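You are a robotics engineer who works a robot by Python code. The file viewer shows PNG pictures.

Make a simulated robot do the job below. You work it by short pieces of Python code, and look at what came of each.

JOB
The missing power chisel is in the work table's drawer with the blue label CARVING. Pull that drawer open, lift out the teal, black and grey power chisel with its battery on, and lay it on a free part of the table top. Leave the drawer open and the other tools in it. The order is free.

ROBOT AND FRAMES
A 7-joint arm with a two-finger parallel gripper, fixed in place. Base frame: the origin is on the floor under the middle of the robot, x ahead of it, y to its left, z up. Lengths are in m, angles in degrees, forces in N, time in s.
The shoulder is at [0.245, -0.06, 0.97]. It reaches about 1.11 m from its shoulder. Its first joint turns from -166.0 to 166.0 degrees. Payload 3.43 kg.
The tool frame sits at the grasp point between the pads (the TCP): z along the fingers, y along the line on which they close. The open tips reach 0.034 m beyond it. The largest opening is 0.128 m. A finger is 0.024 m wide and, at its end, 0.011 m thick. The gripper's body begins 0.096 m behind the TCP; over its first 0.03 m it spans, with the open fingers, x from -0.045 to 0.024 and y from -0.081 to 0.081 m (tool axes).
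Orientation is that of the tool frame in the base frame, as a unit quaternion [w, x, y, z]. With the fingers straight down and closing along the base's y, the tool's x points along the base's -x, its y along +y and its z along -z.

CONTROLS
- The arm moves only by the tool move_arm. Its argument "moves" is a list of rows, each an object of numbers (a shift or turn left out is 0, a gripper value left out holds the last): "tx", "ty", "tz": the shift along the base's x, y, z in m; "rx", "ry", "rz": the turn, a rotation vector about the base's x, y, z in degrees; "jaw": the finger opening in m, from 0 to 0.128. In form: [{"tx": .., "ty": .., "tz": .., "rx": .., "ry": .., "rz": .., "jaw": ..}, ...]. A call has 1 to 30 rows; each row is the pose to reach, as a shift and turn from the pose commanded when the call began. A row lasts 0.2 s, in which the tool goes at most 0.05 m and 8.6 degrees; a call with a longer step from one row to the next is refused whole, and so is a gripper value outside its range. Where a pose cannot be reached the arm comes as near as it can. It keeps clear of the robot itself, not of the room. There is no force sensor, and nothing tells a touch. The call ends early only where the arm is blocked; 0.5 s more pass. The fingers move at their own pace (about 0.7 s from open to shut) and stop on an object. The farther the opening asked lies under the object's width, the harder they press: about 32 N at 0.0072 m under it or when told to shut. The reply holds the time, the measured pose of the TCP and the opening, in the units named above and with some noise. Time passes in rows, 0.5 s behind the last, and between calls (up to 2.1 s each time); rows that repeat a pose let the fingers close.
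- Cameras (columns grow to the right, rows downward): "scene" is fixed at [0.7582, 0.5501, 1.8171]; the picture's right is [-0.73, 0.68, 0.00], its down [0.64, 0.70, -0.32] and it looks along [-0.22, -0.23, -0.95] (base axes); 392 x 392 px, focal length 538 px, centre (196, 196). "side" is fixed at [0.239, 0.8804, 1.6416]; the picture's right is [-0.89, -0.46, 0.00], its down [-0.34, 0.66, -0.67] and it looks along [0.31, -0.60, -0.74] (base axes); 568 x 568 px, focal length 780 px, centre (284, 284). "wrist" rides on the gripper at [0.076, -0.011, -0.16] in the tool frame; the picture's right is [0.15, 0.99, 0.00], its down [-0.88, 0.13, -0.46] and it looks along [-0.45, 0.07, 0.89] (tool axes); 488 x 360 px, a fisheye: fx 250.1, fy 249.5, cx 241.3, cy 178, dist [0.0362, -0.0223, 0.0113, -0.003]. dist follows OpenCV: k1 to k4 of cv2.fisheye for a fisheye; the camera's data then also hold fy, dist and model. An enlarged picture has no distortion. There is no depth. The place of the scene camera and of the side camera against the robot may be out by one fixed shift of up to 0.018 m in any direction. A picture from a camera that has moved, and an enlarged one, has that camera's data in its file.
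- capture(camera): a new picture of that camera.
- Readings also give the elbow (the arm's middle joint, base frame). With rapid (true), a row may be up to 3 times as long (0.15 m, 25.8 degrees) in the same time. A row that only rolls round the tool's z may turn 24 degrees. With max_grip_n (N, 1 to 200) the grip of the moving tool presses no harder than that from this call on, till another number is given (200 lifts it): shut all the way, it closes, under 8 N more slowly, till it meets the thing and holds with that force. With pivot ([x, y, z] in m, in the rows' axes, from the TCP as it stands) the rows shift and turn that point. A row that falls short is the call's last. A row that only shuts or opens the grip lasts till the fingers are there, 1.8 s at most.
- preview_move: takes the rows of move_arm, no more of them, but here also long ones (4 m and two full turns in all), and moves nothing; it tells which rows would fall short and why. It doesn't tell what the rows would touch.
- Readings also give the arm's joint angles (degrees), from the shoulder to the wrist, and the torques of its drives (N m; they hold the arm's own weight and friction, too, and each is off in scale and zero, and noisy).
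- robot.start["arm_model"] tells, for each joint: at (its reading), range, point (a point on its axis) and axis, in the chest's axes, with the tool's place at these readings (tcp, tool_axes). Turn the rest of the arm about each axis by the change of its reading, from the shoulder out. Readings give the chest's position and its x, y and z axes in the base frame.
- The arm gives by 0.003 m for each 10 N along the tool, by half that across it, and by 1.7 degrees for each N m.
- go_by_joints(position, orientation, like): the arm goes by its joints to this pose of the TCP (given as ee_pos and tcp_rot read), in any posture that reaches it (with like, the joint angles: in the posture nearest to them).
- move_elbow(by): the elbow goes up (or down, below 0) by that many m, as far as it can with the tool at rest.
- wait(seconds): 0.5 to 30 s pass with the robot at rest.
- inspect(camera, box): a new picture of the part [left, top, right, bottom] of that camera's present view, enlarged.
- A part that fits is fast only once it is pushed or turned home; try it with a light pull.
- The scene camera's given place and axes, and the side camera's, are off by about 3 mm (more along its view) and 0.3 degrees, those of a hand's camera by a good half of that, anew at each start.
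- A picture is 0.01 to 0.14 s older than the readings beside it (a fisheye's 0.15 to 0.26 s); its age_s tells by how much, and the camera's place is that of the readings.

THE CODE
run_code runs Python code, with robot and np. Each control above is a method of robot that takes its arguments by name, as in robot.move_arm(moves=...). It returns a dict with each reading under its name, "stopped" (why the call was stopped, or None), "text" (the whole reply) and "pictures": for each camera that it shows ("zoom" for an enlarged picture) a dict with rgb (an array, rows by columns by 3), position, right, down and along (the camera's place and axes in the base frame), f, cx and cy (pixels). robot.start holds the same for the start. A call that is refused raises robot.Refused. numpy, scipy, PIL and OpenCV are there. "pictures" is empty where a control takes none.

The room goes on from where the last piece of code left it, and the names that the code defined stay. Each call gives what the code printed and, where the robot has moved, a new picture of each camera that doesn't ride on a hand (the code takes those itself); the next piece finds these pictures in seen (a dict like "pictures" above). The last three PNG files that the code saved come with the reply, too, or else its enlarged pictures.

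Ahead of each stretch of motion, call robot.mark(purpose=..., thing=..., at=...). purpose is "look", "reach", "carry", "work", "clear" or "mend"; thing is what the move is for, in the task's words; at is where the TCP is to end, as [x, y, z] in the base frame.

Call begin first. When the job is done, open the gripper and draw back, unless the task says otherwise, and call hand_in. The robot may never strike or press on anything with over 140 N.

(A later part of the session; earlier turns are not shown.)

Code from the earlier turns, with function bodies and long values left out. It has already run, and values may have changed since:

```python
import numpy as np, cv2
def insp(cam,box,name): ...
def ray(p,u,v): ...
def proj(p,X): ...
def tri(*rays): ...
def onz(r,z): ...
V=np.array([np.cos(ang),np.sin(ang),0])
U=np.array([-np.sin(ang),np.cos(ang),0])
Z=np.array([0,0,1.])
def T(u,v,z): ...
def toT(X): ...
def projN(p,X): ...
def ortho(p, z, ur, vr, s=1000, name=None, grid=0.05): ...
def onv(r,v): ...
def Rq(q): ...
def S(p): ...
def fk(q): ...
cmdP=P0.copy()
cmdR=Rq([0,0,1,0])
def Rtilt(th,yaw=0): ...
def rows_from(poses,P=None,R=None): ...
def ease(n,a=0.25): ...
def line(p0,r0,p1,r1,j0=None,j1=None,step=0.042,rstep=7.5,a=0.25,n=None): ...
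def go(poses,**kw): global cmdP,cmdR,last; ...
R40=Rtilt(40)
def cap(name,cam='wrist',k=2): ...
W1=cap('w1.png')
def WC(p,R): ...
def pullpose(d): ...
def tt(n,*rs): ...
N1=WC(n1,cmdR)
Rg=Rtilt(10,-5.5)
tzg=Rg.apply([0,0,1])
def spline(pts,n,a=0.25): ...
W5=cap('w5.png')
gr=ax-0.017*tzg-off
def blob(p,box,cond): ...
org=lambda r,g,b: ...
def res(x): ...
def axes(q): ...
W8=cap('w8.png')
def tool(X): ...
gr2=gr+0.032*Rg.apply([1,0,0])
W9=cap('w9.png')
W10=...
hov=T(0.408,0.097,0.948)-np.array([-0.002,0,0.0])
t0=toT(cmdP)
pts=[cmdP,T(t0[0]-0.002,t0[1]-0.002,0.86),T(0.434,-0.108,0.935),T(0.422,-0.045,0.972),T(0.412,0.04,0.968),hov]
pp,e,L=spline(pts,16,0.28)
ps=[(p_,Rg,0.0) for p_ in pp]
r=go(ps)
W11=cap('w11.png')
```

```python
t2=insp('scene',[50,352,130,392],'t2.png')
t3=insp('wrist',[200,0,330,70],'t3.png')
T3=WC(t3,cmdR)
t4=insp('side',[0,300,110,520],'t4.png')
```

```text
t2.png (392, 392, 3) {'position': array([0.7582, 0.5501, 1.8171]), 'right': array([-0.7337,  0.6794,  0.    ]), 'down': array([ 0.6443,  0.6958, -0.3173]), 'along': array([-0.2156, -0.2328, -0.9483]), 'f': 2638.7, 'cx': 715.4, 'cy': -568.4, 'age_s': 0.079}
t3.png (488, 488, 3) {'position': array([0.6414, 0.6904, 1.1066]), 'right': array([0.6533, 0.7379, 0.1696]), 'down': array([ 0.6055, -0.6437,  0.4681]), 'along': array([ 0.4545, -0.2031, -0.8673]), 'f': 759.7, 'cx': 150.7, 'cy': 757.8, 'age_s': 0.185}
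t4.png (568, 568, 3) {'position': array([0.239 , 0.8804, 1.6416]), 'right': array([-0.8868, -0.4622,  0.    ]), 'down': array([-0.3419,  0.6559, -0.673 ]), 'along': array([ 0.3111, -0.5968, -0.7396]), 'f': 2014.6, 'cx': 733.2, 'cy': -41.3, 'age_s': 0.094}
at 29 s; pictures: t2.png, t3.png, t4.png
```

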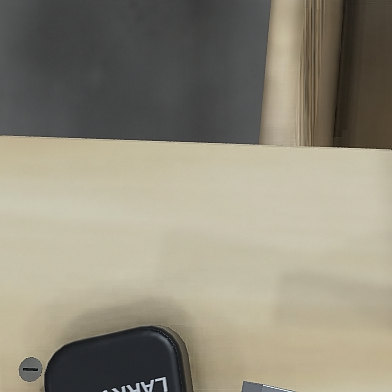

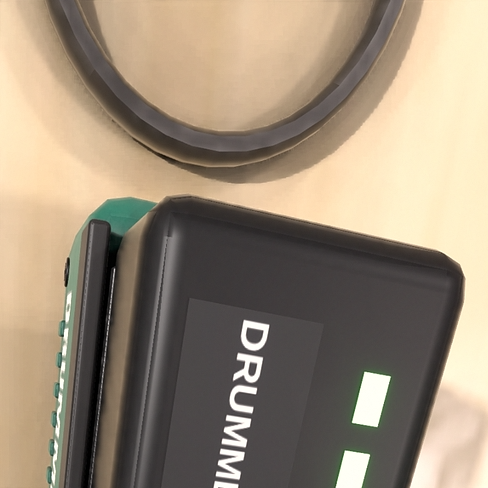

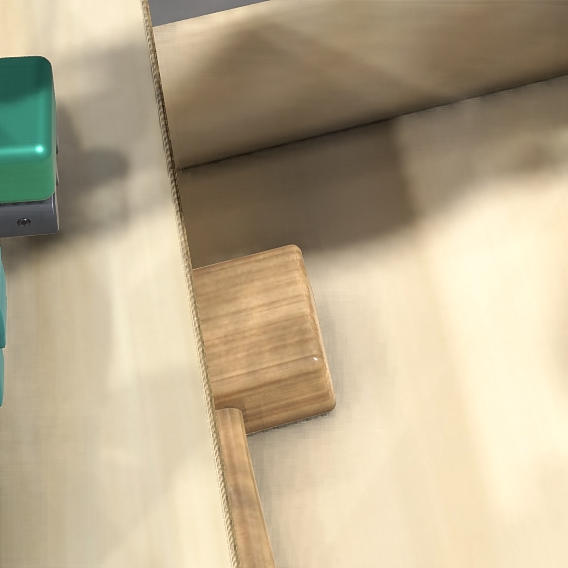

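```python
print('tip',toT(onz(ray(S(t2),243,381),0.924)),'black',[toT(onz(ray(S(t2),191,390),z)) for z in (0.873,0.89)],toT(onz(ray(S(t2),183,340),0.88)))
print('magn',[toT(onz(ray(T3,225,166),z)) for z in (0.877,0.885,0.895)])
print('rear',toT(onz(ray(T3,115,198),0.955)),toT(onz(ray(T3,320,218),0.983)))
print('mallet bottom corner',toT(onz(ray(S(t4),335,409),0.695)),toT(onz(ray(S(t4),335,409),0.70)))
for z in (0.873,0.877,0.881): print(z,toT(onz(ray(WC(W11,cmdR),250/2,300/2),z)))
```

```text
tip [0.1651 0.0731 0.924 ] black [array([0.1393, 0.0779, 0.873 ]), array([0.1424, 0.0774, 0.89  ])] [0.1364 0.0621 0.88  ]
magn [array([0.5303, 0.121 , 0.877 ]), array([0.5288, 0.1191, 0.885 ]), array([0.5269, 0.1167, 0.895 ])]
rear [0.51   0.0841 0.955 ] [0.5058 0.1094 0.983 ]
mallet bottom corner [ 0.3375 -0.0472  0.695 ] [ 0.3406 -0.0474  0.7   ]
0.873 [ 0.3979 -0.007   0.873 ]
0.877 [ 0.3994 -0.0058  0.877 ]
0.881 [ 0.4009 -0.0046  0.881 ]
at 29 s; pictures: none, as the robot has not moved
```

```python
pl=cmdP-0.002*U-0.025*Z
robot.mark(purpose='carry',thing='power chisel',at=[float(x) for x in pl])
r=go(line(cmdP,cmdR,pl,Rg,0,0,n=5,a=0.4))
W12=cap('w12.png')
print(blob(W12,(245,90,320,170),org))
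t5=insp('scene',[50,352,230,392],'t5.png')
```

```text
time: 31.0
ee_pos: [0.7204, 0.653, 0.9248]
tcp_rot: [0.034, 0.422, 0.902, 0.077]
width: 0.0458
joint angles: [-59.6, 56.1, -2.5, 40.9, 5.1, 73.3, 103.4]
joint torques: [-1.69, -51.06, -1.68, -14.97, 0.08, -0.53, 0.04]
elbow: [0.4482, 0.2857, 1.1877]
joints allow a turn about the tool's z of: [100.0, -320.0]
chest position: [0.2594, 0.0002, 0.9663]
chest axes: [[0.9999, 0.0, -0.014], [0.0, 1.0, -0.0003], [0.014, 0.0003, 0.9999]]
T [0.4047 0.0962 0.9248] err [-0.0016 -0.0014  0.0018] rot err [-0.0564  0.3949  0.1233] stopped None
[267.5357 151.6286 280.    ]
t5.png (392, 392, 3) {'position': array([0.7582, 0.5501, 1.8171]), 'right': array([-0.7337,  0.6794,  0.    ]), 'down': array([ 0.6443,  0.6958, -0.3173]), 'along': array([-0.2156, -0.2328, -0.9483]), 'f': 1172.7, 'cx': 318.0, 'cy': -34.8, 'age_s': 0.04}
at 31 s; pictures: scene, side, w12.png, t5.png
```

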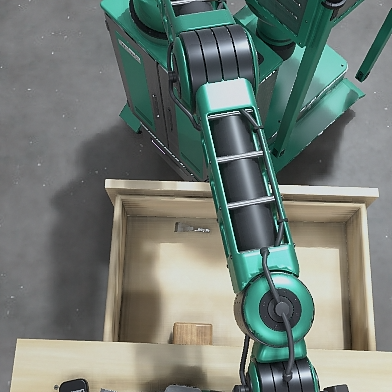

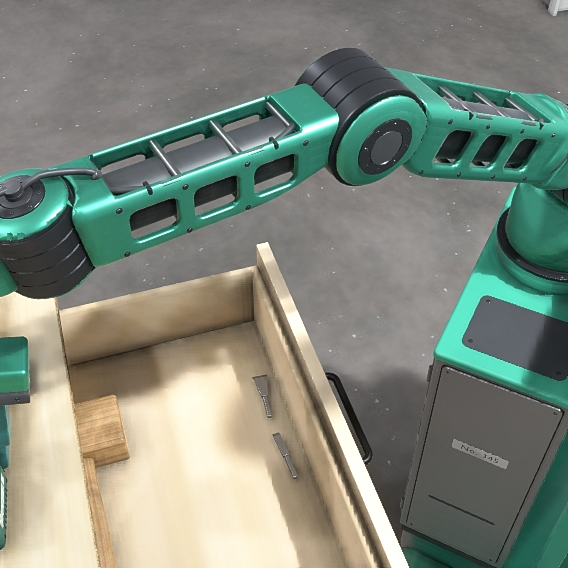

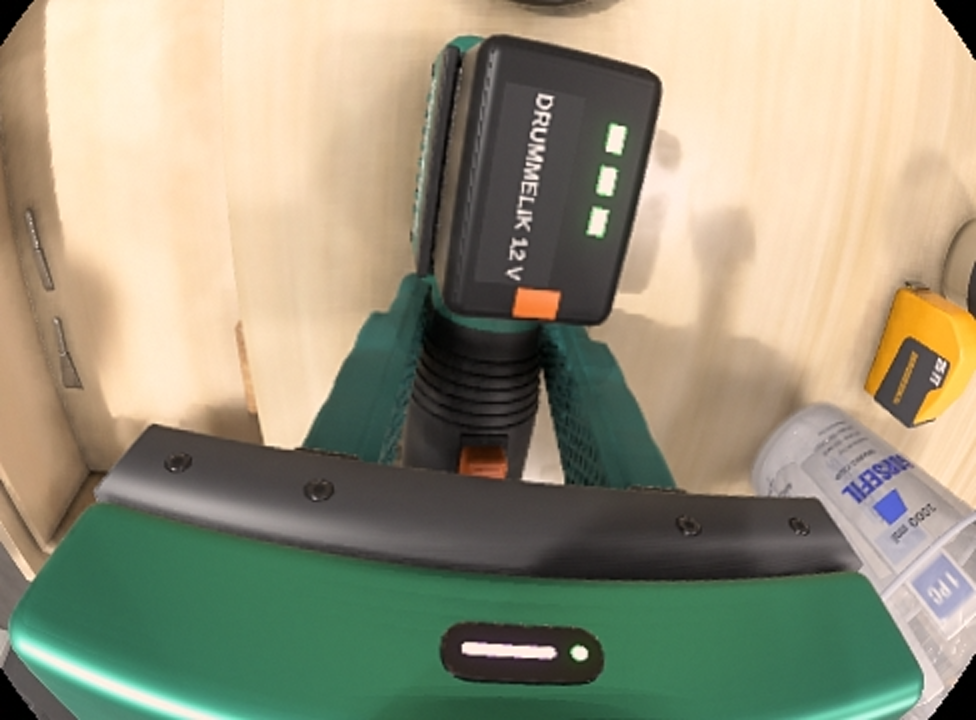

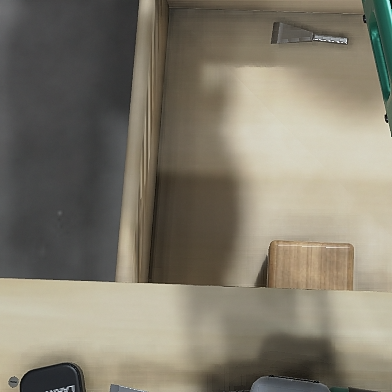

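```python
t6=insp('side',[0,400,100,568],'t6.png')
t7=insp('scene',[140,352,220,392],'t7.png')
t8=insp('wrist',[170,0,290,150],'t8.png')
```

```text
t6.png (568, 568, 3) {'position': array([0.239 , 0.8804, 1.6416]), 'right': array([-0.8868, -0.4622,  0.    ]), 'down': array([-0.3419,  0.6559, -0.673 ]), 'along': array([ 0.3111, -0.5968, -0.7396]), 'f': 2638.1, 'cx': 960.2, 'cy': -392.2, 'age_s': 0.055}
t7.png (392, 392, 3) {'position': array([0.7582, 0.5501, 1.8171]), 'right': array([-0.7337,  0.6794,  0.    ]), 'down': array([ 0.6443,  0.6958, -0.3173]), 'along': array([-0.2156, -0.2328, -0.9483]), 'f': 2638.7, 'cx': 274.4, 'cy': -568.4, 'age_s': 0.04}
t8.png (488, 488, 3) {'position': array([0.6427, 0.6877, 1.0809]), 'right': array([0.6536, 0.7378, 0.1686]), 'down': array([ 0.605 , -0.6432,  0.4693]), 'along': array([ 0.4547, -0.2046, -0.8669]), 'f': 638.9, 'cx': 280.6, 'cy': 559.9, 'age_s': 0.18}
at 31 s; pictures: t6.png, t7.png, t8.png
```

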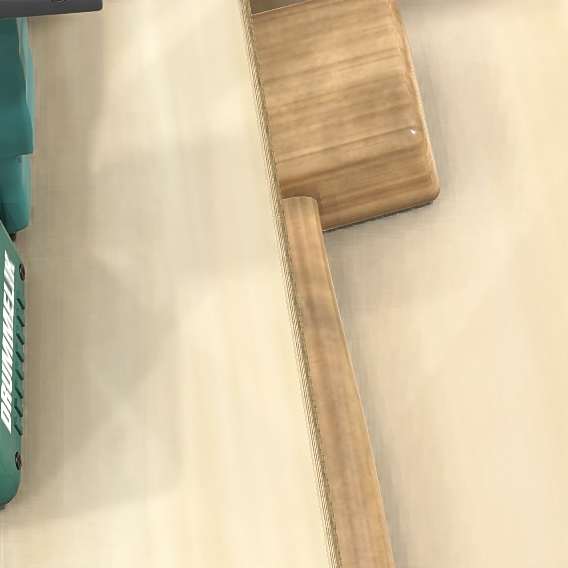

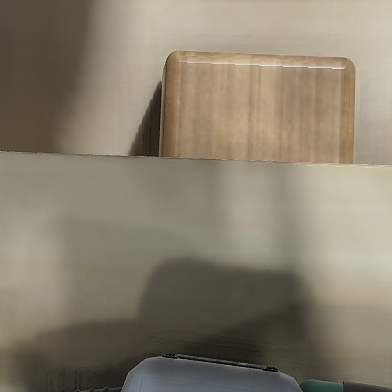

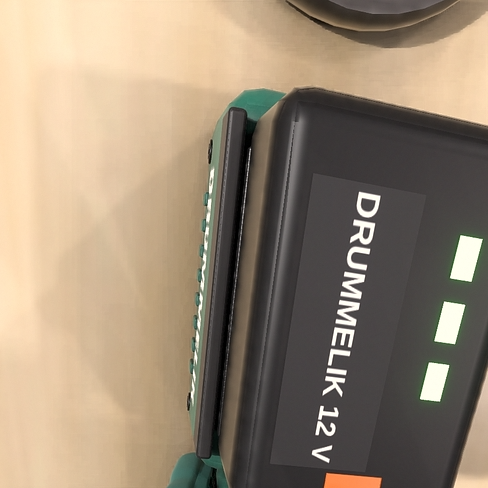

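```python
W9c=WC(W9,Rg);W10c=WC(W10,Rg);W11c=WC(W11,Rg);W12c=WC(W12,Rg);W5c=WC(W5,Rg);W8c=WC(W8,Rg)
tt('blade shank end',ray(W9c,174/2,332/2),ray(W10c,202/2,297/2),ray(W11c,46/2,206/2),ray(W12c,29/2,209/2),ray(W5c,229/2,229/2),ray(W8c,167/2,260/2))
tt('blade tip',ray(W10c,233/2,413/2),ray(W11c,63/2,283/2),ray(W12c,49/2,290/2),ray(W5c,255/2,350/2),ray(W8c,208/2,405/2))
s_a=tt('screw rear',ray(S(t6),18,461),ray(WC(t8,Rg),210,152))
s_b=tt('screw front',ray(S(t6),22,272),ray(WC(t8,Rg),189,402))
# table edge as a line: grazing view and top view
for z in (0.868,0.872,0.876,0.880):
    print(z,toT(onz(ray(N1,380,146),z)),toT(onz(ray(W12c,240/2,318/2),z)),toT(onz(ray(W11c,250/2,304/2),z)), toT(onz(ray(WC(W1,R40),722/2,340/2),z)))
Pm=np.array(last['ee_pos']);Rm=Rq(last['tcp_rot'])
for yy in (0.0229+0.011,):
    for sx in (-1,1):
        X=Pm+Rm.apply([sx*0.012,-yy,0.034]); print(sx,toT(X),proj(S(t6),X))
```

```text
blade shank end [ 0.4335 -0.2552  0.7025] [0.0022, 0.0016, 0.002, 0.0011, 0.0003, 0.0013]
blade tip [ 0.3606 -0.2502  0.7034] [0.0011, 0.0004, 0.0002, 0.0001, 0.0005]
screw rear [0.5003 0.0807 0.88  ] [0.002, 0.002]
screw front [0.4338 0.0749 0.8773] [0.0026, 0.0026]
0.868 [0.2891 0.0836 0.868 ] [ 0.394  -0.0081  0.868 ] [ 0.3937 -0.0089  0.868 ] [0.4073 0.0083 0.868 ]
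0.872 [0.3032 0.0447 0.872 ] [ 0.3957 -0.0067  0.872 ] [ 0.3953 -0.0076  0.872 ] [ 0.4116 -0.0041  0.872 ]
0.876 [0.3173 0.0058 0.876 ] [ 0.3974 -0.0053  0.876 ] [ 0.3969 -0.0064  0.876 ] [ 0.4158 -0.0165  0.876 ]
0.88 [ 0.3313 -0.0331  0.88  ] [ 0.3991 -0.004   0.88  ] [ 0.3985 -0.0052  0.88  ] [ 0.4201 -0.0289  0.88  ]
-1 [0.3955 0.0675 0.8855] [ 36.4749 146.8321]
1 [0.4194 0.0698 0.8856] [ 35.1757 210.7851]
at 31 s; pictures: none, as the robot has not moved
```

```python
pl=cmdP-0.004*Z
robot.mark(purpose='carry',thing='power chisel',at=[float(x) for x in pl])
r=go(line(cmdP,cmdR,pl,Rg,0,0,n=2,a=0.5))
W13=cap('w13.png')
print(blob(W13,(245,90,320,170),org))
```

```text
time: 31.9
ee_pos: [0.7198, 0.6524, 0.9239]
tcp_rot: [0.036, 0.421, 0.903, 0.077]
width: 0.0458
joint angles: [-59.7, 56.2, -2.7, 40.9, 5.2, 73.1, 103.3]
joint torques: [-1.9, -44.84, -0.3, -10.3, -0.07, -0.69, -0.03]
elbow: [0.4489, 0.2841, 1.1914]
joints allow a turn about the tool's z of: [100.0, -320.0]
chest position: [0.2591, 0.0001, 0.9663]
chest axes: [[0.9999, 0.0, -0.0138], [0.0, 1.0, -0.0001], [0.0138, 0.0001, 0.9999]]
T [0.4047 0.0954 0.9239] err [-0.0022 -0.002   0.0049] rot err [-0.1666  0.1831  0.257 ] stopped None
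[267.6162 151.4965 284.    ]
at 32 s; pictures: scene, side, w13.png
```

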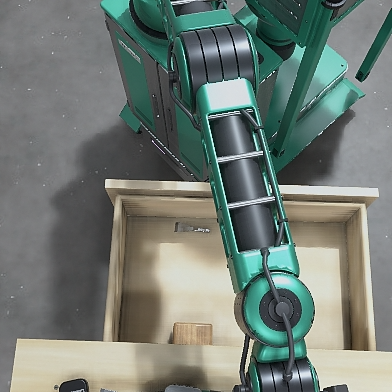

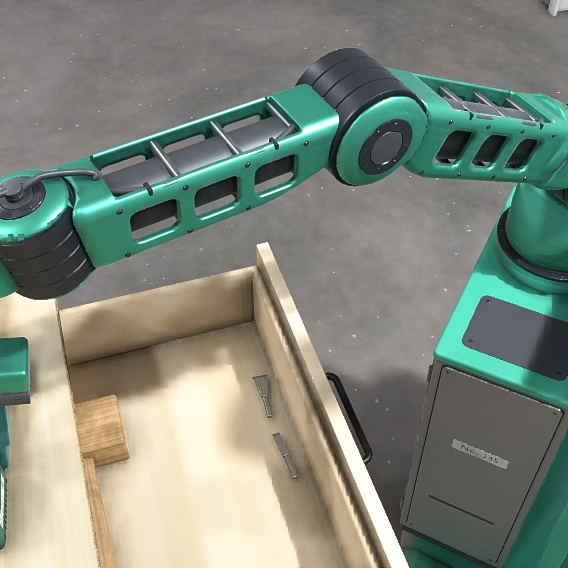

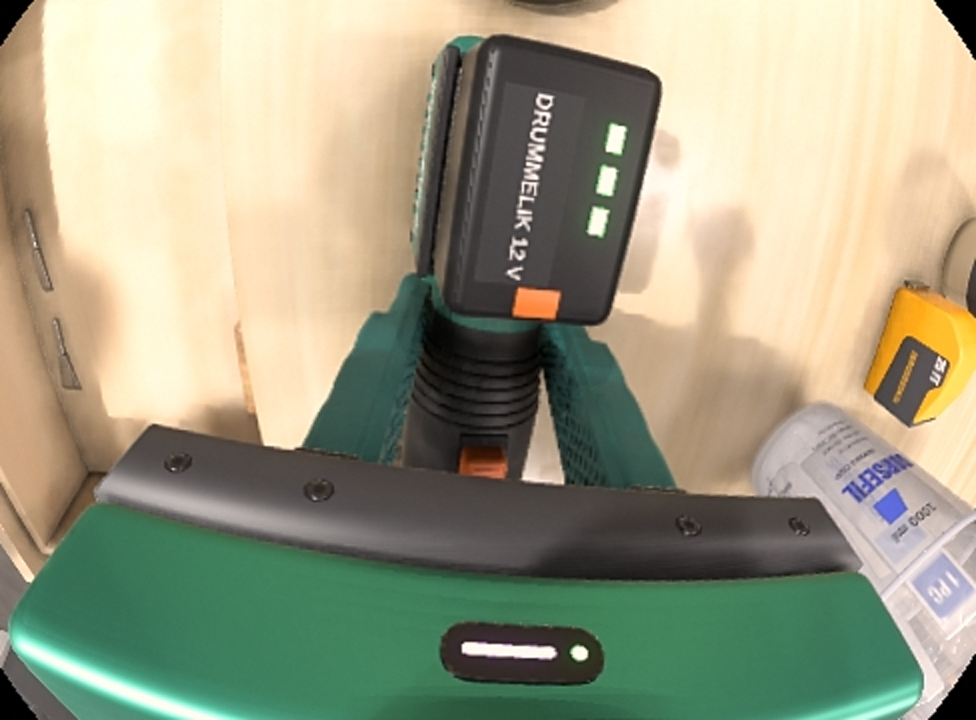

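```python
end=T(0.375,-0.06,1.09)
robot.mark(purpose='clear',thing='power chisel',at=[float(x) for x in end])
pts=[cmdP,cmdP-0.04*tzg,cmdP-0.085*tzg-0.004*V,T(0.395,0.035,1.055),end]
pp,e,L=spline(pts,10,0.3)
ps=[(cmdP.copy(),Rg,0.068)]+[(p_,Rg,0.068) for p_ in pp]
for p_ in pp: print(toT(p_),Rg.inv().apply(p_-cmdP))
pv=robot.preview_move(moves=rows_from(ps))['text'];print(pv)
if pv.startswith('every'):
    r=go(ps)
    W14=cap('w14.png')
    u1=insp('wrist',[200,60,400,260],'u1.png')
    u2=insp('scene',[30,160,392,392],'u2.png')
```

```text
[0.4046 0.0974 0.9251] [-0.0001  0.     -0.0062]
[0.4049 0.0942 0.9434] [-0.0001  0.0001 -0.0248]
[0.4058 0.0885 0.9739] [ 0.0003 -0.0003 -0.0558]
[0.4055 0.0767 1.009 ] [-0.0011 -0.0057 -0.0924]
[0.4002 0.0549 1.0385] [-0.0085 -0.0215 -0.1251]
[0.3928 0.0261 1.0606] [-0.0187 -0.0452 -0.1518]
[ 0.3855 -0.0071  1.0756] [-0.0292 -0.0745 -0.1722]
[ 0.3796 -0.0363  1.0842] [-0.0378 -0.101  -0.1856]
[ 0.3761 -0.0541  1.0886] [-0.0429 -0.1173 -0.1929]
[ 0.375 -0.06   1.09 ] [-0.0446 -0.1228 -0.1953]
every row is in reach
time: 35.5
ee_pos: [0.6294, 0.5203, 1.0923]
tcp_rot: [0.036, 0.421, 0.903, 0.077]
width: 0.0675
joint angles: [-61.5, 26.5, -2.0, 71.0, 10.3, 72.6, 99.9]
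joint torques: [-0.5, -30.03, -0.26, -10.27, -0.06, -0.21, 0.06]
elbow: [0.3604, 0.1502, 1.3623]
joints allow a turn about the tool's z of: [130.0, -340.0]
chest position: [0.2591, 0.0001, 0.9663]
chest axes: [[0.9999, 0.0, -0.0138], [0.0, 1.0, -0.0001], [0.0138, 0.0001, 0.9999]]
T [ 0.3759 -0.0621  1.0923] err [-0.0021 -0.0008  0.0023] rot err [-0.1666  0.1831  0.257 ] stopped None
u1.png (488, 488, 3) {'position': array([0.5511, 0.5539, 1.2475]), 'right': array([0.6537, 0.7379, 0.1678]), 'down': array([ 0.6046, -0.6426,  0.4707]), 'along': array([ 0.4552, -0.2063, -0.8662]), 'f': 497.5, 'cx': 91.3, 'cy': 293.2, 'age_s': 0.18}
u2.png (392, 392, 3) {'position': array([0.7582, 0.5501, 1.8171]), 'right': array([-0.7337,  0.6794,  0.    ]), 'down': array([ 0.6443,  0.6958, -0.3173]), 'along': array([-0.2156, -0.2328, -0.9483]), 'f': 583.1, 'cx': 179.8, 'cy': 179.8, 'age_s': 0.041}
at 36 s; pictures: scene, side, w14.png, u1.png, u2.png
```

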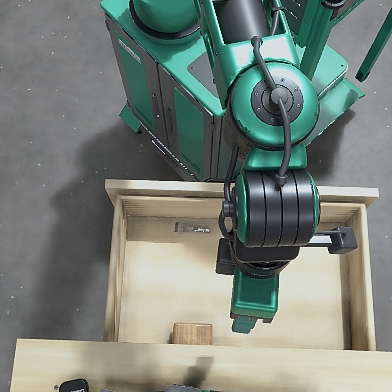

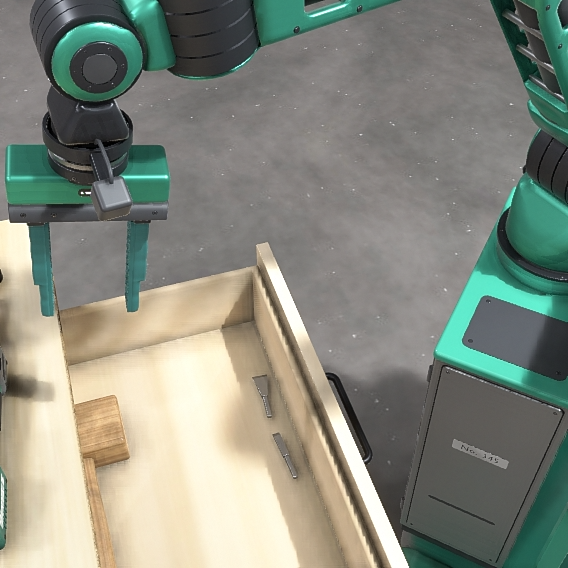

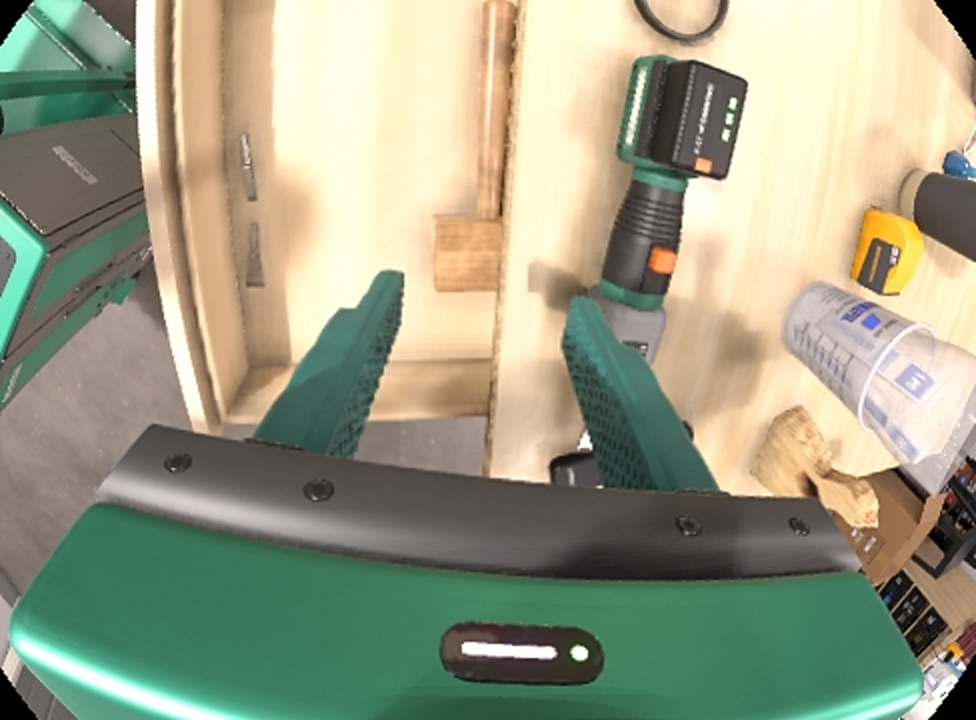

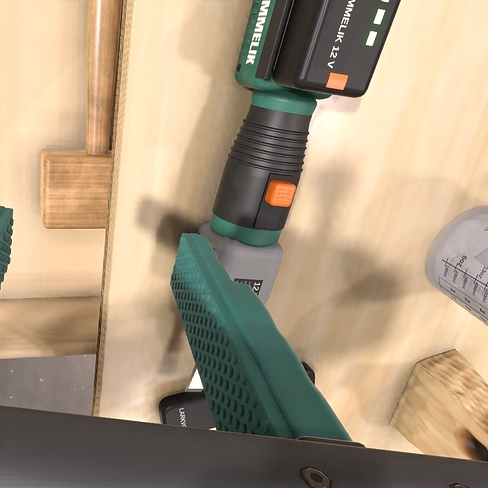

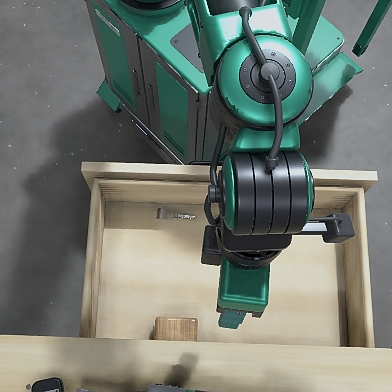

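```python
v1=insp('scene',[50,352,130,392],'v1.png')
v2=insp('wrist',[290,0,390,100],'v2.png')
```

```text
v1.png (392, 392, 3) {'position': array([0.7582, 0.5501, 1.8171]), 'right': array([-0.7337,  0.6794,  0.    ]), 'down': array([ 0.6443,  0.6958, -0.3173]), 'along': array([-0.2156, -0.2328, -0.9483]), 'f': 2638.7, 'cx': 715.4, 'cy': -568.4, 'age_s': 0.041}
v2.png (488, 488, 3) {'position': array([0.5511, 0.5539, 1.2475]), 'right': array([0.6537, 0.7379, 0.1678]), 'down': array([ 0.6046, -0.6426,  0.4707]), 'along': array([ 0.4552, -0.2063, -0.8662]), 'f': 735.2, 'cx': -134.1, 'cy': 727.3, 'age_s': 0.18}
at 36 s; pictures: v1.png, v2.png
```

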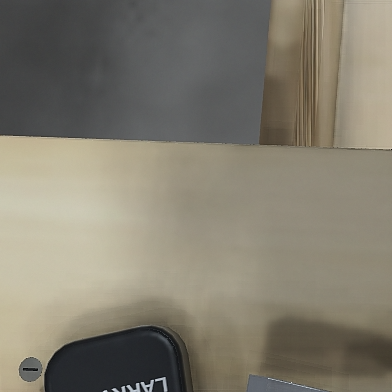

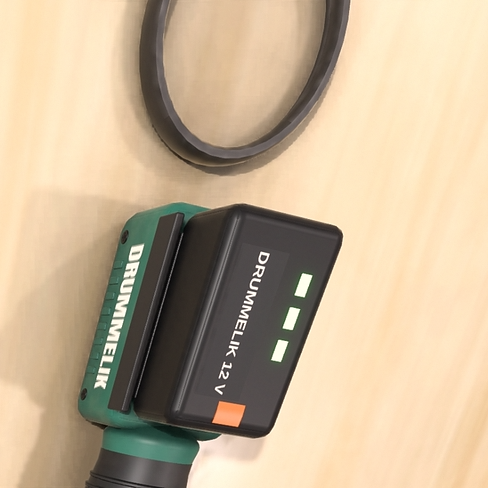

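Request:
hand_in()

```text
Handed in.
```

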